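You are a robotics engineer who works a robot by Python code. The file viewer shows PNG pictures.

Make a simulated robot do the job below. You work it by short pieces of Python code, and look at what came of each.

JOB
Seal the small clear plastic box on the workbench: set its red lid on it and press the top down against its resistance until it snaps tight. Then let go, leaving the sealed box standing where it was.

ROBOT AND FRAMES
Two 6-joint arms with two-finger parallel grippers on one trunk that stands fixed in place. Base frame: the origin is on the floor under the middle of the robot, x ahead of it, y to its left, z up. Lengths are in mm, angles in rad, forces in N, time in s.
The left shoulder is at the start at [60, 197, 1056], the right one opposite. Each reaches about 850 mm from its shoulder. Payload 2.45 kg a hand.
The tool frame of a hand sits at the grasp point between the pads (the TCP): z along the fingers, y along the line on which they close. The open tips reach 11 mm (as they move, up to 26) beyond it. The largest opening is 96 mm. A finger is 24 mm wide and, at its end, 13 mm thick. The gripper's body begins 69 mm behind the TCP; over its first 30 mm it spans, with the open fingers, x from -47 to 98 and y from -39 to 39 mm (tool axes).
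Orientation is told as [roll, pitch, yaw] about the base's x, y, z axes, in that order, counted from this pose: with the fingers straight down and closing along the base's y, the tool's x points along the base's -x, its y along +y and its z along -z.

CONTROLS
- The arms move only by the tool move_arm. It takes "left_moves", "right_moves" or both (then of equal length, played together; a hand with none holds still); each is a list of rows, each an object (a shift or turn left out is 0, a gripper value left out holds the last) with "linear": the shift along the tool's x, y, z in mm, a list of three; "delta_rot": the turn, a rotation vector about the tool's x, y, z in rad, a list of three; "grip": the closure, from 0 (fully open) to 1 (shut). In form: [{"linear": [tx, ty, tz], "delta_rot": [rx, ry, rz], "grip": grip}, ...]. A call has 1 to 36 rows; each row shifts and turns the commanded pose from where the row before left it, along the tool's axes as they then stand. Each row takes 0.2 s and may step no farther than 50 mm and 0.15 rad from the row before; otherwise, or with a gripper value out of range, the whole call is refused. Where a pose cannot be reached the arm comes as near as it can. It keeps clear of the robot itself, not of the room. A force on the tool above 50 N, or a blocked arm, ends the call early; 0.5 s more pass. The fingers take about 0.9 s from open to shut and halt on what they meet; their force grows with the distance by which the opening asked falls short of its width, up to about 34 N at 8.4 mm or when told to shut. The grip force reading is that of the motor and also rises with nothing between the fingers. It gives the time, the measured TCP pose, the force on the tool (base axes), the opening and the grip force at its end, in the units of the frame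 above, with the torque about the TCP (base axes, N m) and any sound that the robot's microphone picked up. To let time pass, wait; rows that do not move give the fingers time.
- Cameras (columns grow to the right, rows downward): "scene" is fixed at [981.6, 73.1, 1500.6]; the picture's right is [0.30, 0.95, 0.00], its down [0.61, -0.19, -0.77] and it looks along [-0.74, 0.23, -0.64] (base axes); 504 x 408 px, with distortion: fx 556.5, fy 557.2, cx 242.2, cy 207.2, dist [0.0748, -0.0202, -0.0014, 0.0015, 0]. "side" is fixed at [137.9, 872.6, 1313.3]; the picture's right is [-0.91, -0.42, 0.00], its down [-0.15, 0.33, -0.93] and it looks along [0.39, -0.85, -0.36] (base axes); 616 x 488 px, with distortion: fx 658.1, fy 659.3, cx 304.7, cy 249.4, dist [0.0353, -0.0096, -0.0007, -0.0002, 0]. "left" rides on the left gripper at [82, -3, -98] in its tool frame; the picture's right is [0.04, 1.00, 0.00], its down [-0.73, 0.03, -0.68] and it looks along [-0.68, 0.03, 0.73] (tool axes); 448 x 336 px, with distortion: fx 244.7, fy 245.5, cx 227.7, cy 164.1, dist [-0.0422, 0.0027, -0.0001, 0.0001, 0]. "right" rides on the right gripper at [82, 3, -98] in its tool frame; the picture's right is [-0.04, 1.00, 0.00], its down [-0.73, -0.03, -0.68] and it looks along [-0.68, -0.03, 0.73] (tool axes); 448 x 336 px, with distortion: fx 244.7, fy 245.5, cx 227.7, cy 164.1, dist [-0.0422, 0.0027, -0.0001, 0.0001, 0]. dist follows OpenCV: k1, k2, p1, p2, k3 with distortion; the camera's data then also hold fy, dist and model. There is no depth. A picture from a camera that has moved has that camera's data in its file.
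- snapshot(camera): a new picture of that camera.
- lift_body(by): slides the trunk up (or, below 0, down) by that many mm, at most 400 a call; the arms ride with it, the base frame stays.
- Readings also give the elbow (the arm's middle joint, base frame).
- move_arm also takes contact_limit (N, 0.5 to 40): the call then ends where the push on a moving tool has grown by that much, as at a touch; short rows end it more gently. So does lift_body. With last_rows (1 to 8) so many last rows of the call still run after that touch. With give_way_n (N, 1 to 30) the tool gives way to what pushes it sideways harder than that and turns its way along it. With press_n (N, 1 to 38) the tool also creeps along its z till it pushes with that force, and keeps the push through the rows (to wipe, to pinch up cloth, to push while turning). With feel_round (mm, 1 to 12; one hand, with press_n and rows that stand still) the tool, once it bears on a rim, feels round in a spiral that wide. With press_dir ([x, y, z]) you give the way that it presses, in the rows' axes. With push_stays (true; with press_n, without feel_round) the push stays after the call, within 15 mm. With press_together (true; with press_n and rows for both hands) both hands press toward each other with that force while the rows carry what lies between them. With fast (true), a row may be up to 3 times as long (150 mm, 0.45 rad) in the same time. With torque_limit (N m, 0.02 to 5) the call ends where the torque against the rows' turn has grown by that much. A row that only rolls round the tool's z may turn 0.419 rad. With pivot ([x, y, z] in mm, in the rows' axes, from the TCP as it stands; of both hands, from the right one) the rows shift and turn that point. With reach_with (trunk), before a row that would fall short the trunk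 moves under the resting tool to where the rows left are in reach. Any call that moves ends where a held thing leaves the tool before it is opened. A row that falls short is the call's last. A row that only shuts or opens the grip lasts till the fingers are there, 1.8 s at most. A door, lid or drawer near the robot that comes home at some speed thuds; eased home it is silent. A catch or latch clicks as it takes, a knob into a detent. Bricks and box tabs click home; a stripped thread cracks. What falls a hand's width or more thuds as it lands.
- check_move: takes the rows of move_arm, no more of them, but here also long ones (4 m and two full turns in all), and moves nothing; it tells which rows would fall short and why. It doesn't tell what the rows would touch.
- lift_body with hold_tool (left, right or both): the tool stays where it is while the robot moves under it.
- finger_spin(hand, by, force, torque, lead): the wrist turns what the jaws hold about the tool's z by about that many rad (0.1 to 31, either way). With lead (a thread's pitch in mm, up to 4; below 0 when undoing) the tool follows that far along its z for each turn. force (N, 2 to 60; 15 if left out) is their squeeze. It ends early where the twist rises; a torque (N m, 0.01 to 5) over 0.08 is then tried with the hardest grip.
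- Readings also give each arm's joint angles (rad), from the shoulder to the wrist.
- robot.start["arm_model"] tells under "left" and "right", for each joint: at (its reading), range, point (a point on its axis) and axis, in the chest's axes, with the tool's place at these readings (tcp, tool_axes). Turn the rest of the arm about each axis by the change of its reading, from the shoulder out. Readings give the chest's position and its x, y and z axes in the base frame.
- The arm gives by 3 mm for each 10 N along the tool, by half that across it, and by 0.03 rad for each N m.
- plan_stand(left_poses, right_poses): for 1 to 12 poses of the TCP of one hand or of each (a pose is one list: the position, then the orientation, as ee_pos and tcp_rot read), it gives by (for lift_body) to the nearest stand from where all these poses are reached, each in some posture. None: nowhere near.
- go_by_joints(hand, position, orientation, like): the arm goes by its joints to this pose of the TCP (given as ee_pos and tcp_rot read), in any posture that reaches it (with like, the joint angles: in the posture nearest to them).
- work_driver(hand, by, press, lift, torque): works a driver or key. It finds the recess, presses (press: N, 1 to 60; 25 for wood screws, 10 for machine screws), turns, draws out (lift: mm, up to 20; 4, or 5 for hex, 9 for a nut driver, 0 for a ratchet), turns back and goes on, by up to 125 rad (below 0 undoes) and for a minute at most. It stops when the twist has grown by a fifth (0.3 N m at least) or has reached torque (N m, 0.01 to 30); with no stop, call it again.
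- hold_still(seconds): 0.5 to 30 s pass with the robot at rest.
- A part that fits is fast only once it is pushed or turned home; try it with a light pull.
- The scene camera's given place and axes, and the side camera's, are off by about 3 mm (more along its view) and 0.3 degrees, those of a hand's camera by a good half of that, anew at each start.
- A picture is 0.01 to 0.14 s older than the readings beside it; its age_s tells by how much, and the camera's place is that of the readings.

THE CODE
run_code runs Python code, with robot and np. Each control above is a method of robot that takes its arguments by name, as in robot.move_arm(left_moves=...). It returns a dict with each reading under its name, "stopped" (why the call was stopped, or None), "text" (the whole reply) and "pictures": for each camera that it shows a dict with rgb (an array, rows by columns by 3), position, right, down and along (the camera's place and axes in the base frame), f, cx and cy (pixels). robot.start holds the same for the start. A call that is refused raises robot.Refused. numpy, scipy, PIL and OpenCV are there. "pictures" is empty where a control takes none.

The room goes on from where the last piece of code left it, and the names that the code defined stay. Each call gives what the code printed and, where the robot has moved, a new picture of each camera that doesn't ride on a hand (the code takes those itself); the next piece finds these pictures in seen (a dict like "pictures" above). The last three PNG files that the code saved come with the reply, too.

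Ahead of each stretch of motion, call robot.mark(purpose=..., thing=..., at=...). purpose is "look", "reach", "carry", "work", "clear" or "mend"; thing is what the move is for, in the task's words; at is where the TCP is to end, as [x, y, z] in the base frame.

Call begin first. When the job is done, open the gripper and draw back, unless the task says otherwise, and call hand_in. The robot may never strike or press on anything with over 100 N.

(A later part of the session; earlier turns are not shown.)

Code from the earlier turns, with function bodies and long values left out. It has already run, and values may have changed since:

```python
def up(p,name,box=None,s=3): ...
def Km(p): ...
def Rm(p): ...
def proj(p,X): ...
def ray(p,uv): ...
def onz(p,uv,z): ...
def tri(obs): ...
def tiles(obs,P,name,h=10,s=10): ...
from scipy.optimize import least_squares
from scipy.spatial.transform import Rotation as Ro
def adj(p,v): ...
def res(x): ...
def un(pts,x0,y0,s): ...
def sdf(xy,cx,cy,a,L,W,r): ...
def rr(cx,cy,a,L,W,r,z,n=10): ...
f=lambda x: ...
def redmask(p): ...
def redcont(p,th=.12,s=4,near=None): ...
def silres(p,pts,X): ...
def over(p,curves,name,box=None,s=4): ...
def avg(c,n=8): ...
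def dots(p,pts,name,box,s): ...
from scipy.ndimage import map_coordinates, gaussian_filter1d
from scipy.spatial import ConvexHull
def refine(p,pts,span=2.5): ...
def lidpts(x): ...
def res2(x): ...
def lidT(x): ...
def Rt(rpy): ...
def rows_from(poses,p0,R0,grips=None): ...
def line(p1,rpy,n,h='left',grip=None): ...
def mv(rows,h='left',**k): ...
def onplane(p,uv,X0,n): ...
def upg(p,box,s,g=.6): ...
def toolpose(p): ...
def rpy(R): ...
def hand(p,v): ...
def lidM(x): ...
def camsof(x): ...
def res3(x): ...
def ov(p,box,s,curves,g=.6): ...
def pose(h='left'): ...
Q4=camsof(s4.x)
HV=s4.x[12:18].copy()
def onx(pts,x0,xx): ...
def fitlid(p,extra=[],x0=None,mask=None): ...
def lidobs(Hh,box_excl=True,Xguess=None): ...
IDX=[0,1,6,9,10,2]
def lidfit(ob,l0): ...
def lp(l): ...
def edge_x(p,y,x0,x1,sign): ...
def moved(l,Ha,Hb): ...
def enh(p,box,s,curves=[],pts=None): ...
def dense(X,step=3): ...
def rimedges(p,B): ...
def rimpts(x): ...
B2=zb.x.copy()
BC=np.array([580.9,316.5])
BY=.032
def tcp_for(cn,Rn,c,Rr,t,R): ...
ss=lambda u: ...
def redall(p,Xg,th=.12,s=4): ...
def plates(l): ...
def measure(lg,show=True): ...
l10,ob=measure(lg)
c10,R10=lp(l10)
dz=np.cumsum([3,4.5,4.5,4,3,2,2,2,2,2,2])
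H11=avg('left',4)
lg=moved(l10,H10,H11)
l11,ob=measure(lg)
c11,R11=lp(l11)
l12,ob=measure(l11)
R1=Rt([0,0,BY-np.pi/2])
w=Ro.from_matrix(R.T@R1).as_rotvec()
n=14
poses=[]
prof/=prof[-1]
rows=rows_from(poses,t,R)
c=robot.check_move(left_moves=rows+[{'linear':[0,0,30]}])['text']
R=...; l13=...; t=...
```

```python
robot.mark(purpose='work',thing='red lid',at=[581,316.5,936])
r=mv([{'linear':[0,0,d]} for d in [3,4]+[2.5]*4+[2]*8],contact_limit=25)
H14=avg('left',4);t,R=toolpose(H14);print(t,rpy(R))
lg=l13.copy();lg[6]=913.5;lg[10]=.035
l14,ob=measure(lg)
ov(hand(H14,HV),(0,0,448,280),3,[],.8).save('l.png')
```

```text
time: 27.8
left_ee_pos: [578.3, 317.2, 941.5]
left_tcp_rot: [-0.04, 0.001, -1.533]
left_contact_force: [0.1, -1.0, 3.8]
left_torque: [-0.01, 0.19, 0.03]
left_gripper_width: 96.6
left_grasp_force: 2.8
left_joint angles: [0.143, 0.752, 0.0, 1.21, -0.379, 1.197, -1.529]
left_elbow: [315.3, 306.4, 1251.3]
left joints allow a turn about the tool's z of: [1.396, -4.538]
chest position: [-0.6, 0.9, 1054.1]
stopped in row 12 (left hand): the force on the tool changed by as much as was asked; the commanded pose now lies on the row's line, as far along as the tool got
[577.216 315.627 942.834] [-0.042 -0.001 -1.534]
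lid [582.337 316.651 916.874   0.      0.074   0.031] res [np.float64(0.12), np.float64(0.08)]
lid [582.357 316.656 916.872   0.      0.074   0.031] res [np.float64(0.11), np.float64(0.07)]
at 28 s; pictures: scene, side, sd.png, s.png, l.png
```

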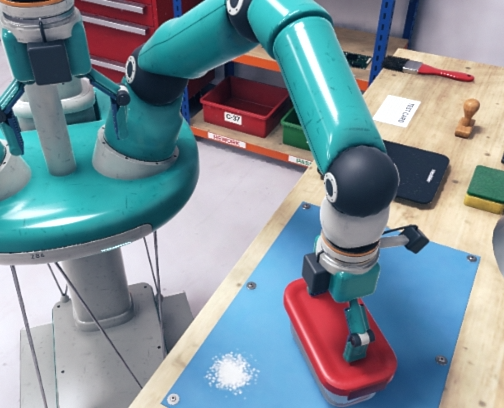

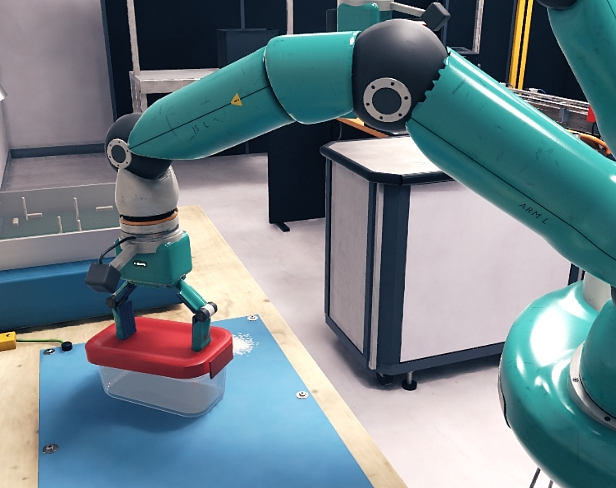

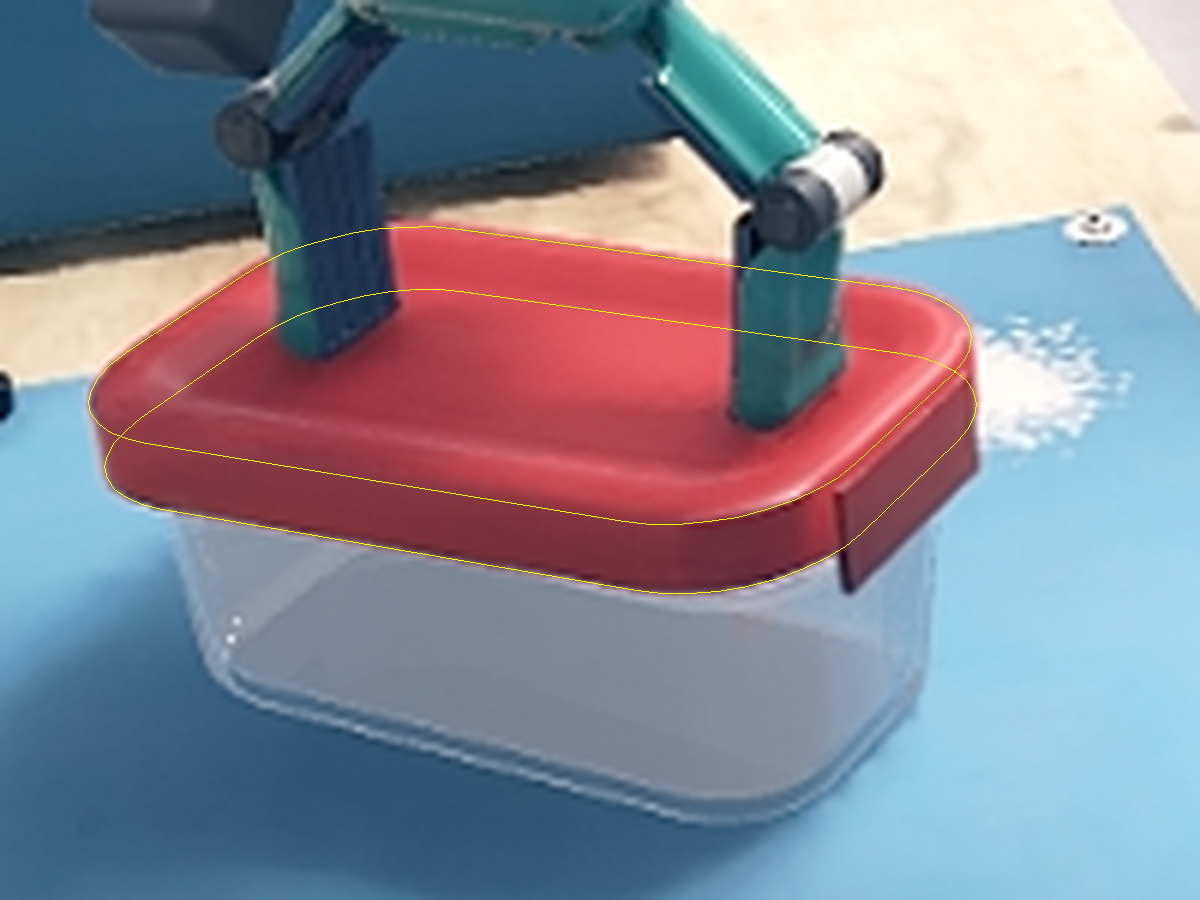

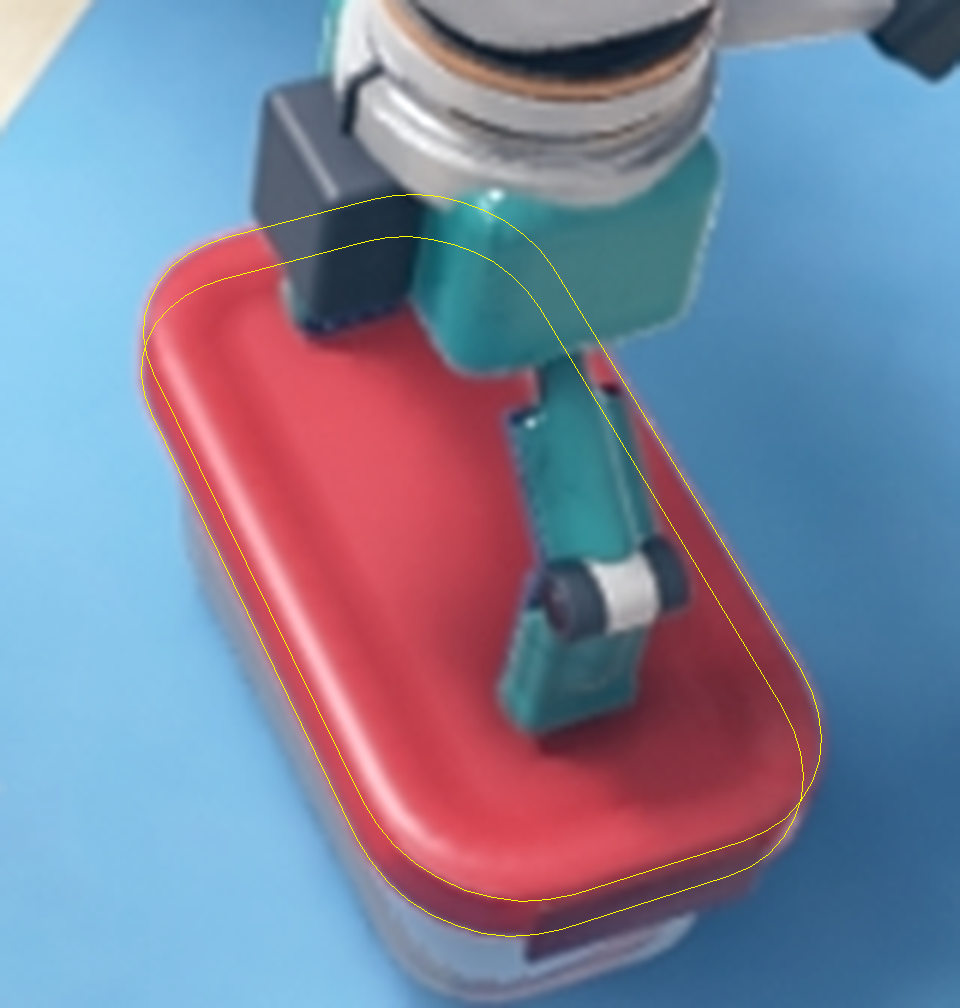

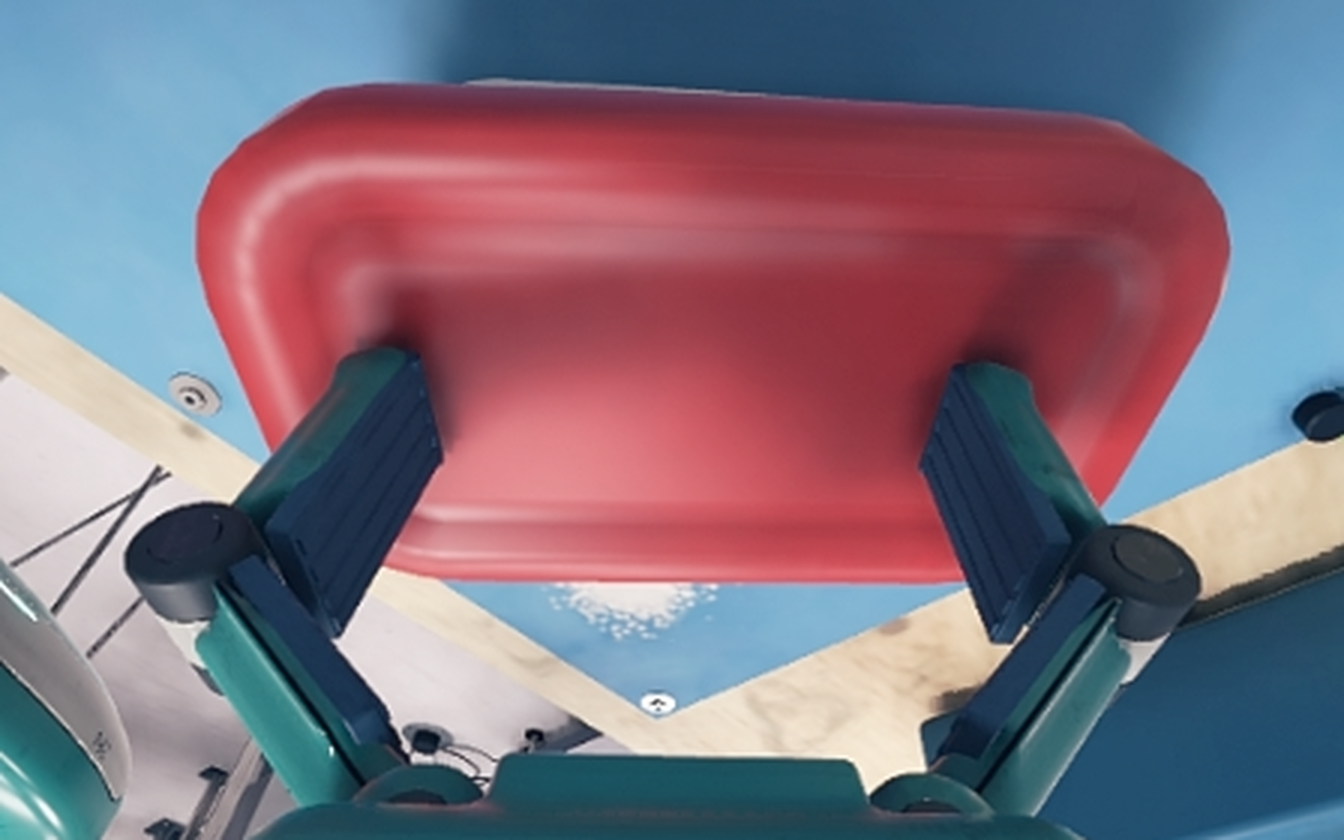

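```python
def boxhull(x):
    cx,cy,a,Lb,Wb,rb,dt=x
    return np.vstack([rr(cx,cy,a,Lb-3,Wb-3,rb-1.5,860.7),rr(cx,cy,a,Lb,Wb,rb,863),rr(cx,cy,a,Lb+2*dt,Wb+2*dt,rb+dt,917)])
def hulledges(p,X,excl):
    uv=proj(p,X);h=ConvexHull(uv);poly=dense(np.c_[uv[h.vertices],np.zeros(len(h.vertices))],1.5)[:,:2]
    poly=poly[silres(p,poly,excl)>2.5];e=h.equations
    a=p['rgb'].astype(float);v=a[...,0]/(a[...,2]+1);t=np.linspace(-3.5,3.5,57);o=[]
    for u in poly:
        m=e[np.argmax(e[:,:2]@u+e[:,2]),:2];q=u+t[:,None]*m;pr=map_coordinates(v,[q[:,1],q[:,0]],order=1,mode='nearest')
        if pr.max()>1.05: continue
        g=-np.gradient(gaussian_filter1d(pr,3,mode='nearest'));k=g.argmax()
        if k<4 or k>52 or g.max()<.001: continue
        w=np.clip(g-.5*g.max(),0,None)*(abs(t-t[k])<1.5);o.append(u+m*(w@t)/w.sum())
    return np.array(o)
bx=np.array([580.9,316.5,.032,143,72,18,4.])
for it in range(3):
    E={c:hulledges(Q4[c],boxhull(bx),rimpts(B2)) for c in['scene','side','left']}
    g=lambda x:np.concatenate([silres(Q4[c],E[c],boxhull(x)) for c in E])
    z=least_squares(g,bx,loss='soft_l1',f_scale=.3,x_scale='jac');bx=z.x;print(bx,np.median(abs(g(bx))))
def boxnow(ob,l):
    b=bx.copy()
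    for it in range(2):
        E=[hulledges(p,boxhull(b),np.vstack([lidM(l)]+plates(l))) for p,_ in ob]
        g=lambda x:np.concatenate([silres(p,e,boxhull(np.r_[x,bx[3:]])) for (p,_),e in zip(ob,E)])
        z=least_squares(g,b[:3],loss='soft_l1',f_scale=.3,x_scale='jac');b[:3]=z.x
    print('box now',b[:3],np.median(abs(g(z.x))));return b,E
b,E2=boxnow(ob,l14)
enh(Q4['side'],(80,315,242,425),8,[boxhull(bx)[40:80]],E['side']).save('sd0.png')
enh(ob[1][0],(80,315,242,425),8,[boxhull(bx)[40:80]],E2[1]).save('sd.png')
upg(avg('side',8),(180,325,245,400),14,.7).save('s.png')
```

```text
[581.19  317.249   0.031 142.544  70.79   21.062   5.843] 0.17753226520535748
[581.835 317.27    0.032 140.505  70.798  19.276   3.567] 0.2081529693762718
[583.102 317.283   0.03  136.922  70.812  17.637   4.304] 0.2773573515115686
box now [584.2   316.993   0.025] 0.371540221252161
at 28 s; pictures: sd0.png, sd.png, s.png
```

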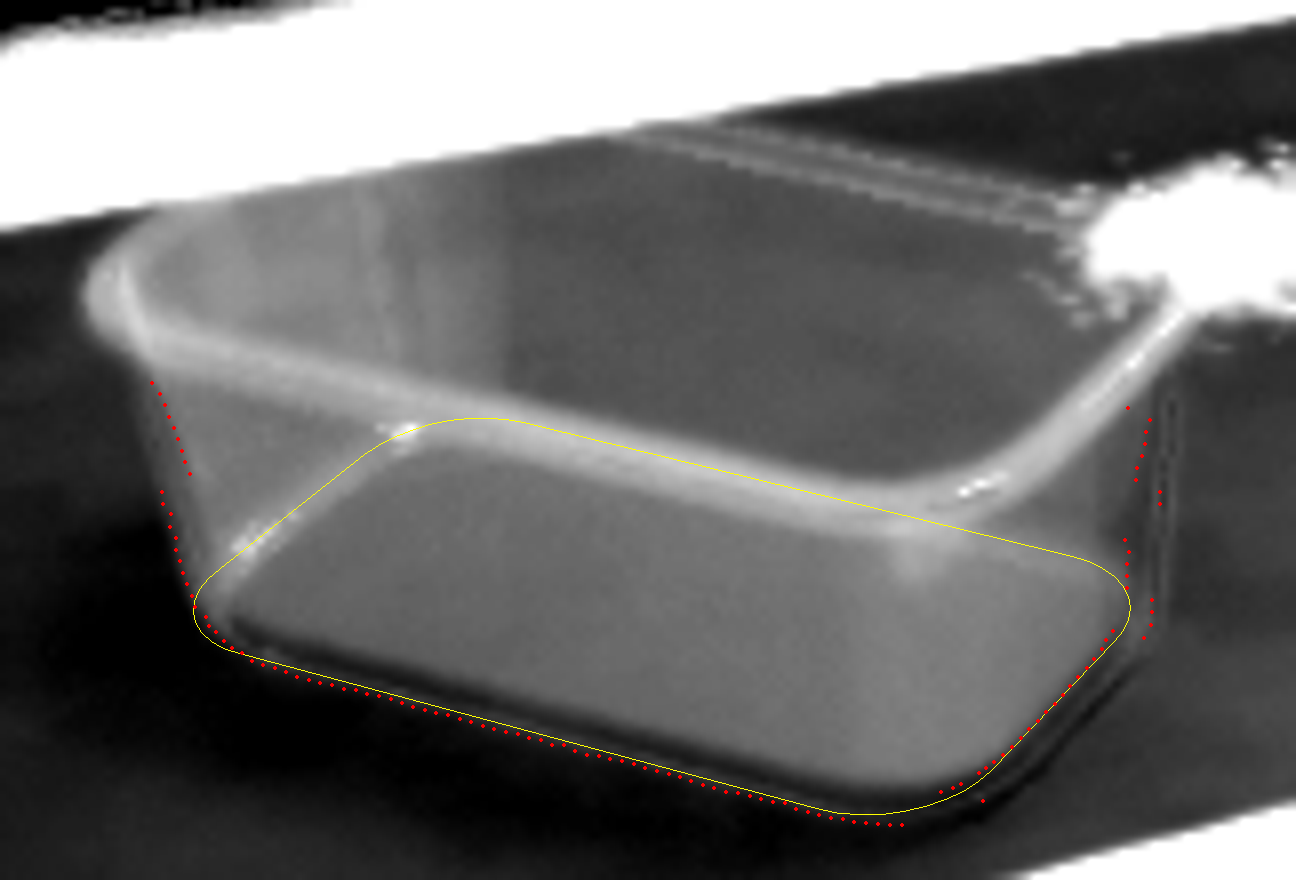

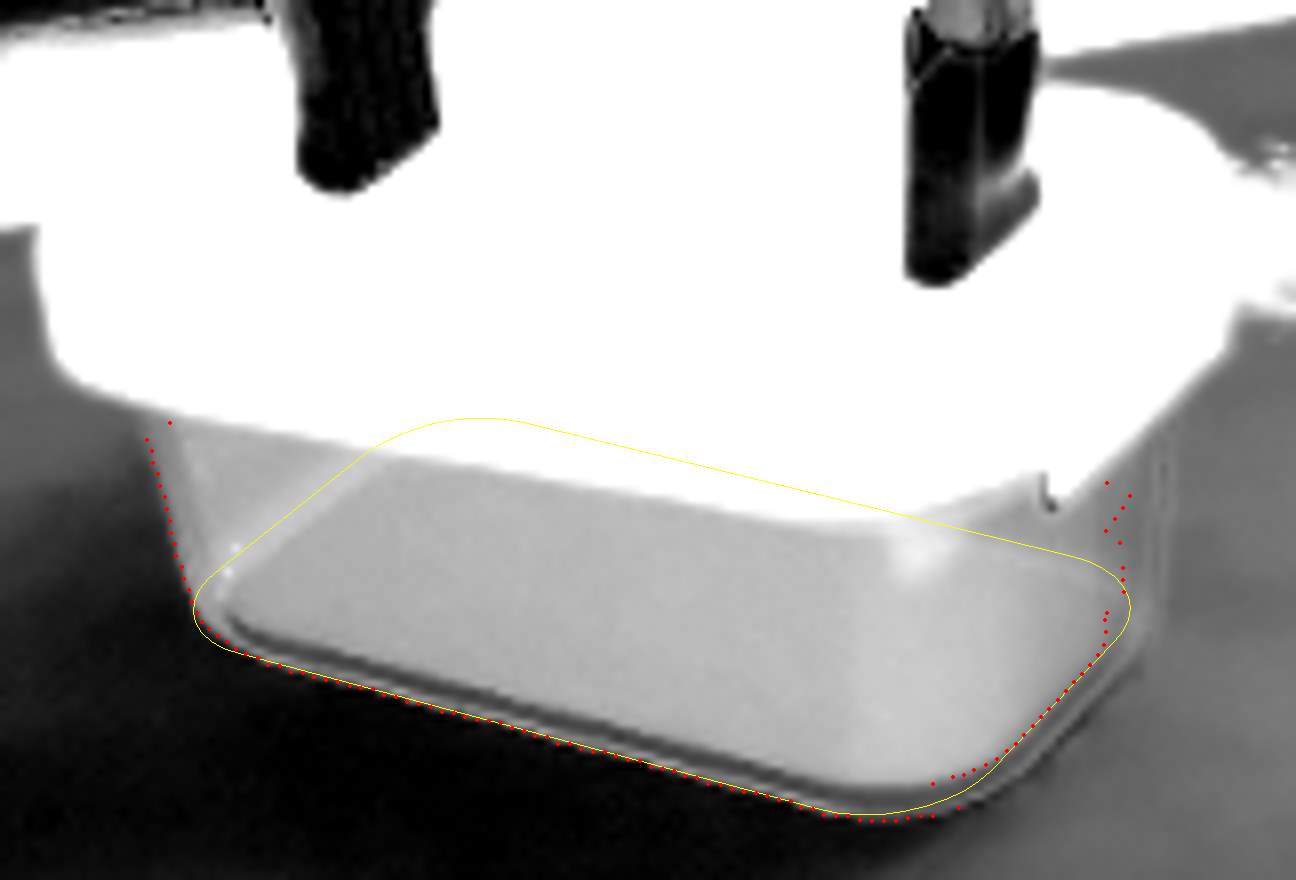

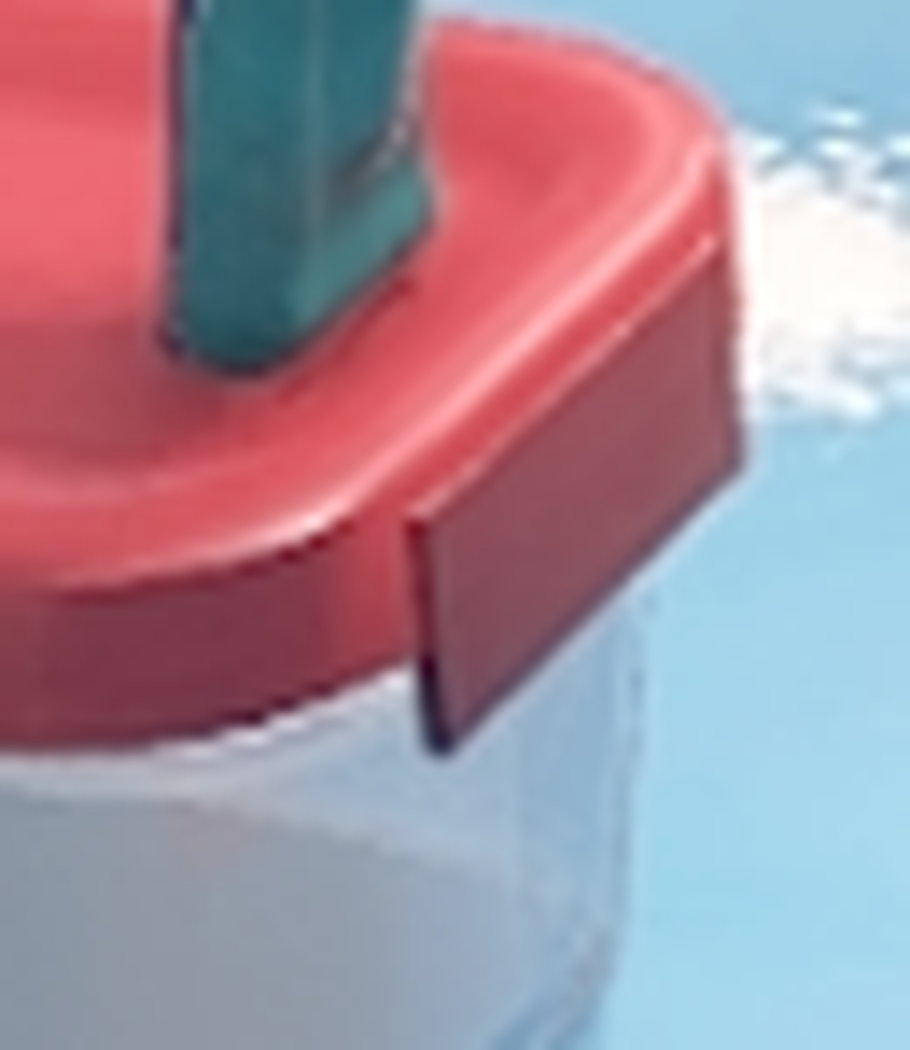

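```python
t,R=pose()
robot.mark(purpose='work',thing='red lid',at=(t+[-4,0,-2]).tolist())
r=mv([{'linear':[0,d,0]} for d in [-2,-1.2,-1,-.8]],press_n=3)
H15=avg('left',4);t,R=toolpose(H15);print(t,rpy(R))
l15,ob=measure(l14)
ov(hand(H15,HV),(0,0,448,280),3,[],.8).save('l.png')
```

```text
time: 29.0
left_ee_pos: [573.5, 316.4, 941.2]
left_tcp_rot: [-0.034, -0.001, -1.534]
left_contact_force: [0.7, 0.0, 2.8]
left_torque: [-0.03, 0.12, 0.0]
left_gripper_width: 96.6
left_grasp_force: 0.9
left_joint angles: [0.145, 0.731, 0.0, 1.248, -0.38, 1.171, -1.522]
left_elbow: [306.1, 310.9, 1254.9]
left joints allow a turn about the tool's z of: [1.396, -4.538]
chest position: [-0.2, -0.4, 1053.9]
[573.347 317.066 942.521] [-0.033 -0.001 -1.534]
lid [581.975 316.841 917.145  -0.      0.07    0.031] res [np.float64(0.1), np.float64(0.08)]
lid [581.971 316.841 917.146  -0.      0.07    0.031] res [np.float64(0.09), np.float64(0.08)]
at 29 s; pictures: scene, side, sd.png, s.png, l.png
```

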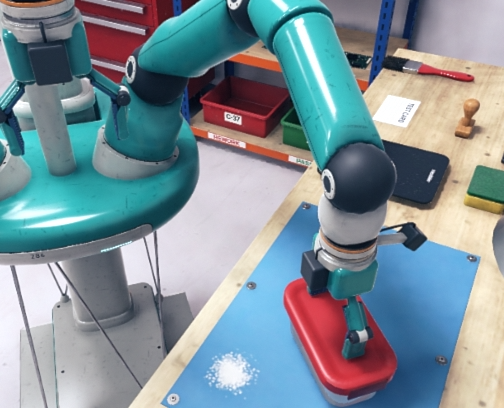

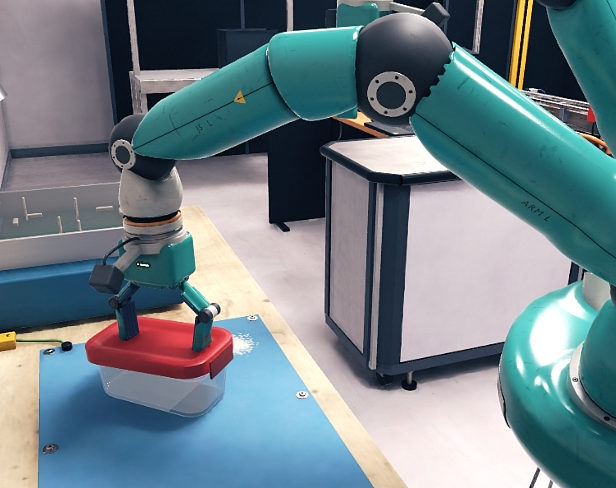

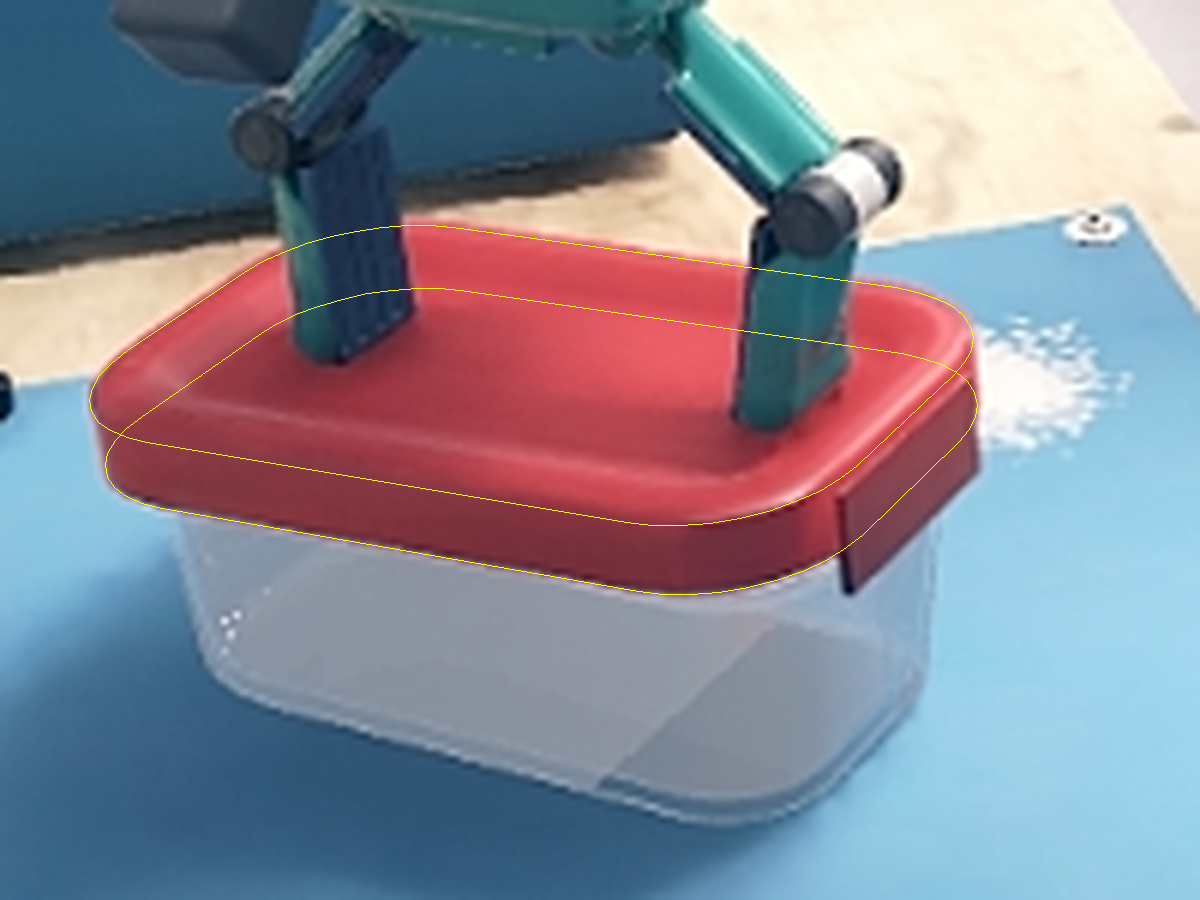

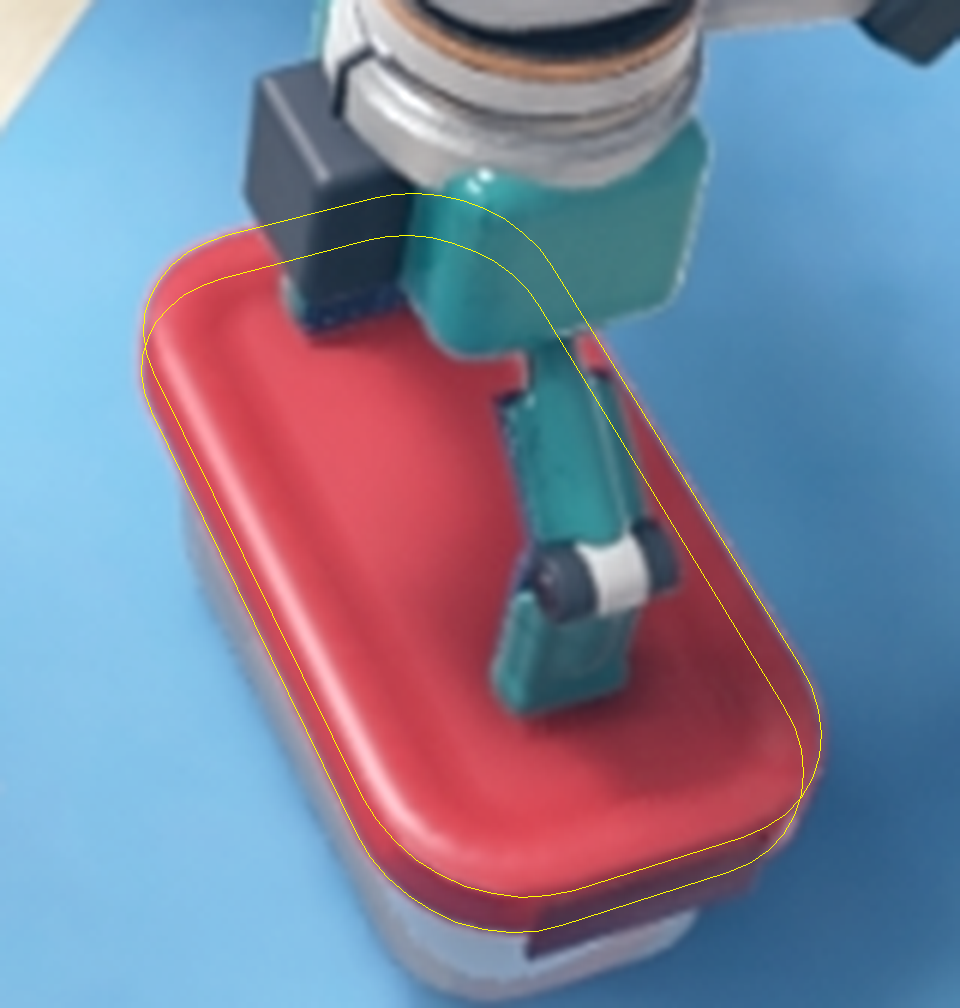

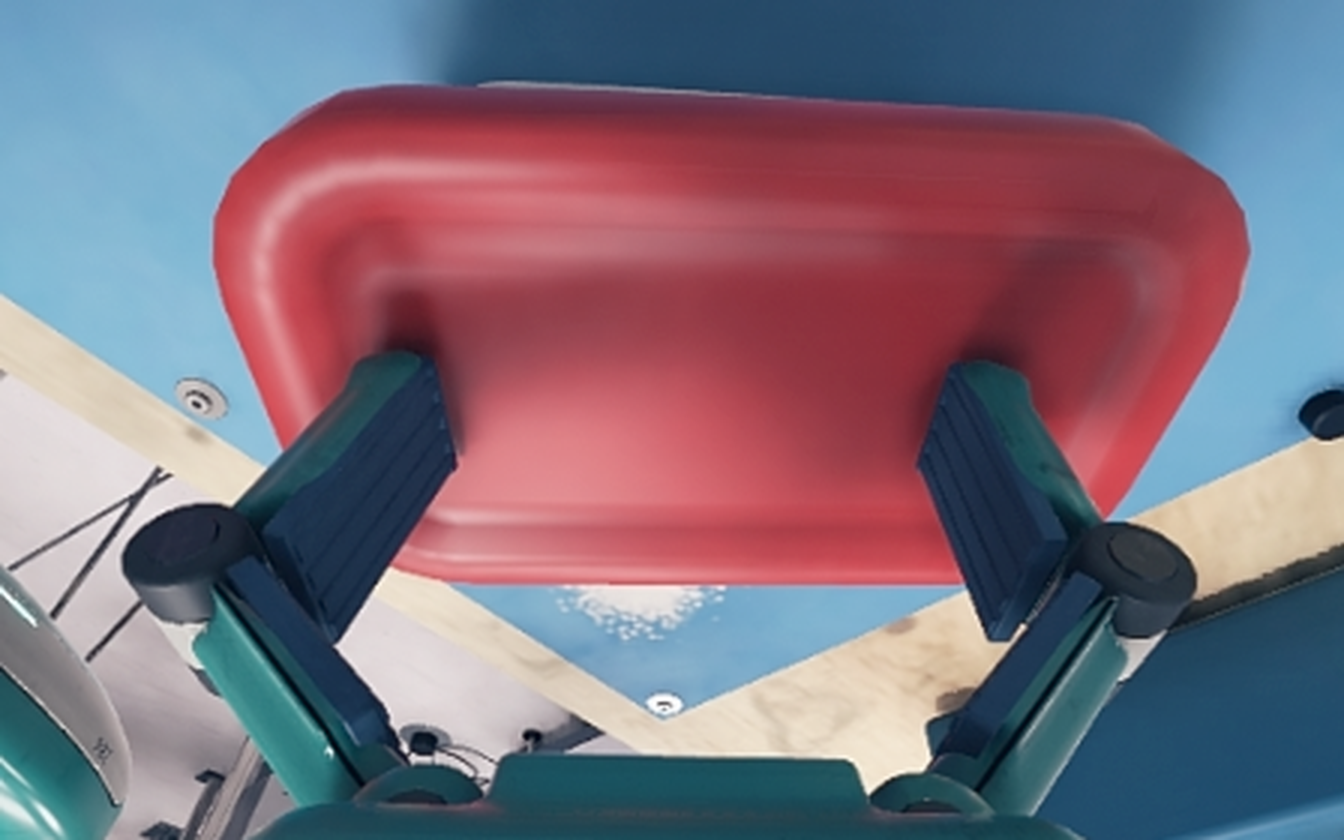

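```python
q=hand(H10,HV)
# tie the hand camera to the lid as the fixed cameras saw it
u=redall(q,lidM(l10));u=u[(u[:,1]<245)&(silres(q,u,plates(l10)[1])>2)&~((u[:,0]<160)&(u[:,1]<195))]
z=least_squares(lambda x:np.r_[silres(adj(q,x),u,lidM(l10))/.3,x/[2,2,2,.003,.003,.003]],np.zeros(6),loss='soft_l1',x_scale='jac');print(z.x);q10=adj(q,z.x)
X=rimpts(B2)
ov(q10,(140,55,300,140),9,[X[:40],X[40:],lidM(l10)[:40]],1.2).save('l.png')
# side silhouettes of the box body by hand
sp=un([(150,440),(192,595),(1181,410),(1167,615),(400,703),(600,762),(800,815),(900,826),(1000,800),(1080,725),(1140,660)],80,315,8)
sc=un([(115,345),(128,450),(140,505),(250,720),(385,990),(450,1055),(540,1076),(680,1030),(780,985),(818,940),(845,880)],275,272,8)
lf=un([(175,600),(195,565),(230,549),(330,549),(365,570),(380,610)],120,0,5)
g=lambda x:np.concatenate([silres(Q4[c],e,boxhull(x)) for c,e in[('side',sp),('scene',sc),('left',lf)]])
z=least_squares(g,[580.9,316.5,.032,143,72,18,4.],x_scale='jac');print(z.x,g(z.x).round(1));bx=z.x
ov(Q4['side'],(80,315,242,425),8,[X[:40],X[40:]],1.3).save('sd.png')
ov(Q4['left'],(135,100,215,200),10,[X[:40],X[40:]],1).save('s.png')
```

```text
[-0.762 -2.659 -0.057  0.001 -0.002  0.005]
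[580.231 317.102   0.032 142.427  71.586  20.413   6.82 ] [ 0.1  0.4  0.4  1.1 -0.1  0.5  0.5 -0.3 -0.1  0.1  0.2 -0.2 -0.2  0.1  0.   0.3 -0.   0.1 -0.4 -0.6  0.5  0.  -1.  -0.2 -0.5 -0.3 -0.9 -0.7]
at 29 s; pictures: l.png, sd.png, s.png
```

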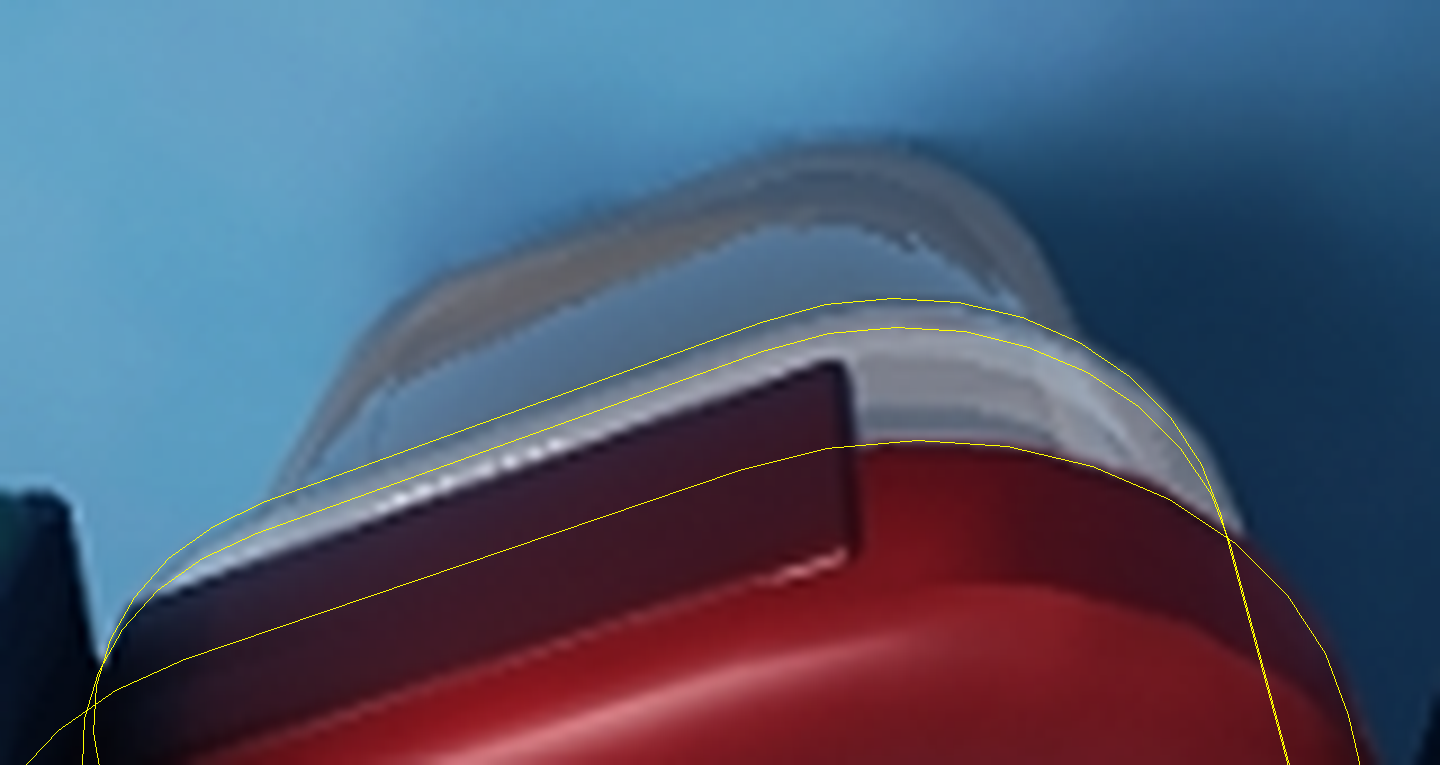

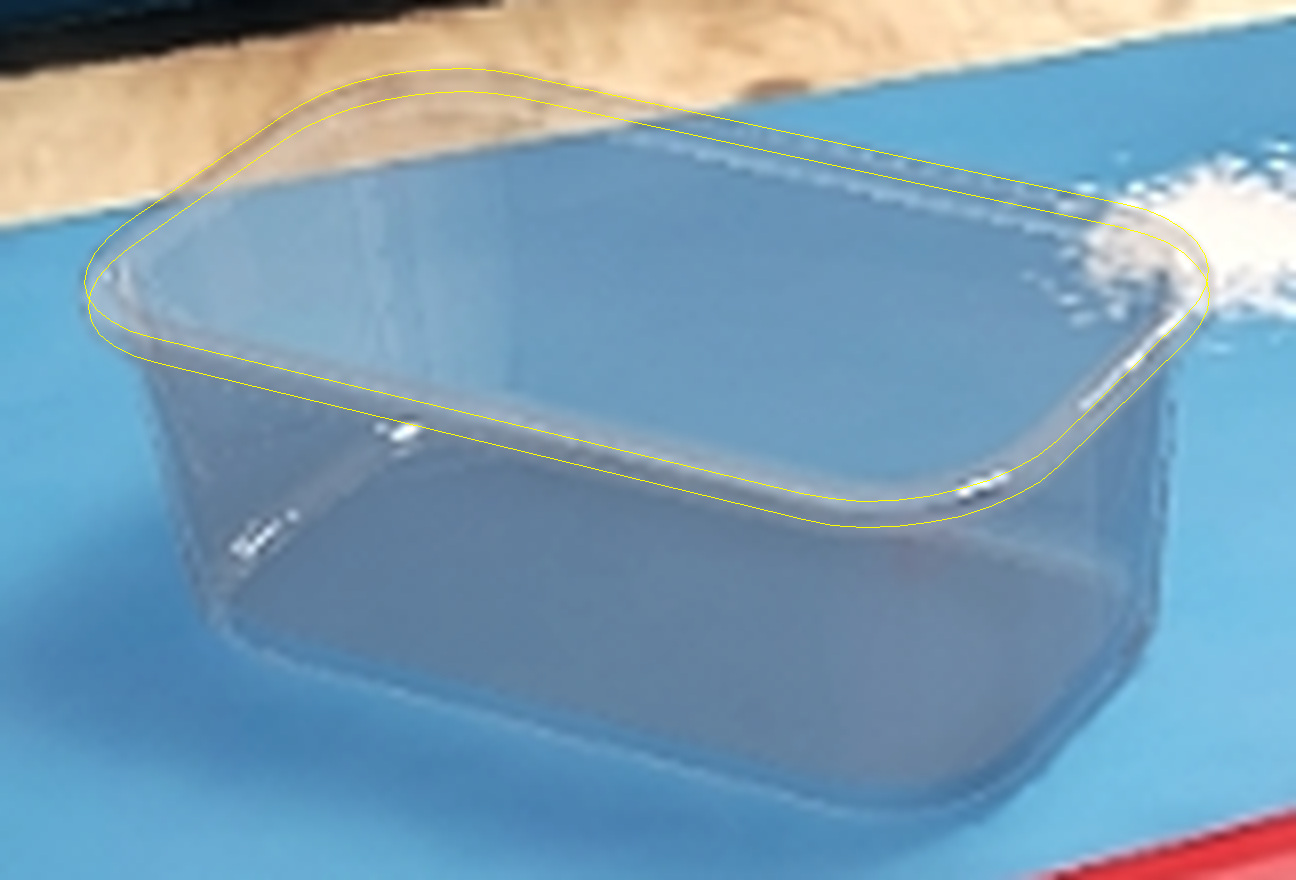

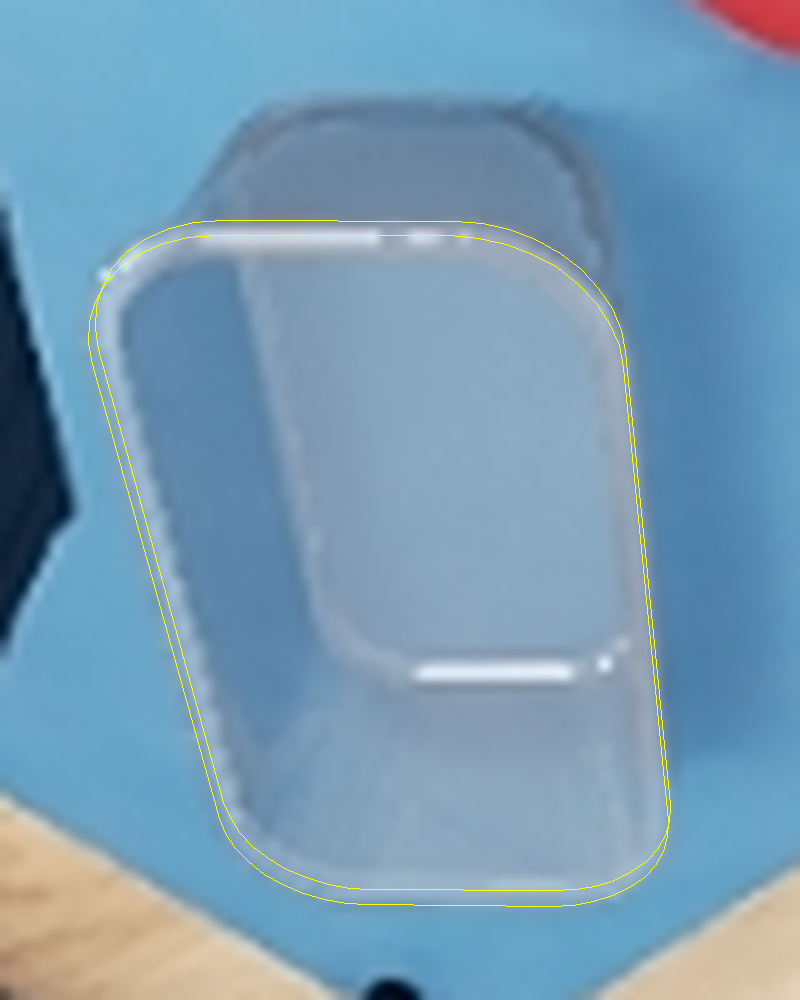

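```python
t,R=pose();R1=Rt([0,0,BY-np.pi/2]);w=Ro.from_matrix(R.T@R1).as_rotvec();n=8;poses=[]
PX=BC+np.array([np.cos(BY),np.sin(BY)])*-44
for i in range(1,n+1):
    u=ss((i-1.5)/(n-1.5));poses.append((np.r_[t[:2]+(PX-t[:2])*u,t[2]+(967-t[2])*ss(i/4.5)],R@Ro.from_rotvec(w*u).as_matrix()))
robot.mark(purpose='reach',thing='red lid',at=poses[-1][0].tolist())
r=mv(rows_from(poses,t,R,[None,None]+[1]*6))
H16=avg('left',4);t,R=toolpose(H16);print(t,rpy(R))
l16,ob=measure(l15)
ov(hand(H16,HV),(0,0,448,280),3,[],.8).save('l.png')
```

```text
time: 30.9
left_ee_pos: [536.1, 316.0, 964.1]
left_tcp_rot: [-0.003, -0.001, -1.544]
left_contact_force: [0.2, 0.7, -0.1]
left_torque: [0.0, -0.01, -0.01]
left_gripper_width: 0.0
left_grasp_force: 27.3
left_joint angles: [0.138, 0.569, 0.0, 1.471, -0.394, 1.086, -1.499]
left_elbow: [267.7, 312.1, 1294.9]
left joints allow a turn about the tool's z of: [1.396, -4.363]
chest position: [-0.1, -0.3, 1053.8]
[536.664 313.47  966.143] [-0.001  0.001 -1.544]
lid [582.092 316.816 916.727  -0.025   0.059   0.031] res [np.float64(0.09), np.float64(0.1)]
lid [582.091 316.816 916.726  -0.025   0.059   0.031] res [np.float64(0.09), np.float64(0.1)]
at 31 s; pictures: scene, side, sd.png, s.png, l.png
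```

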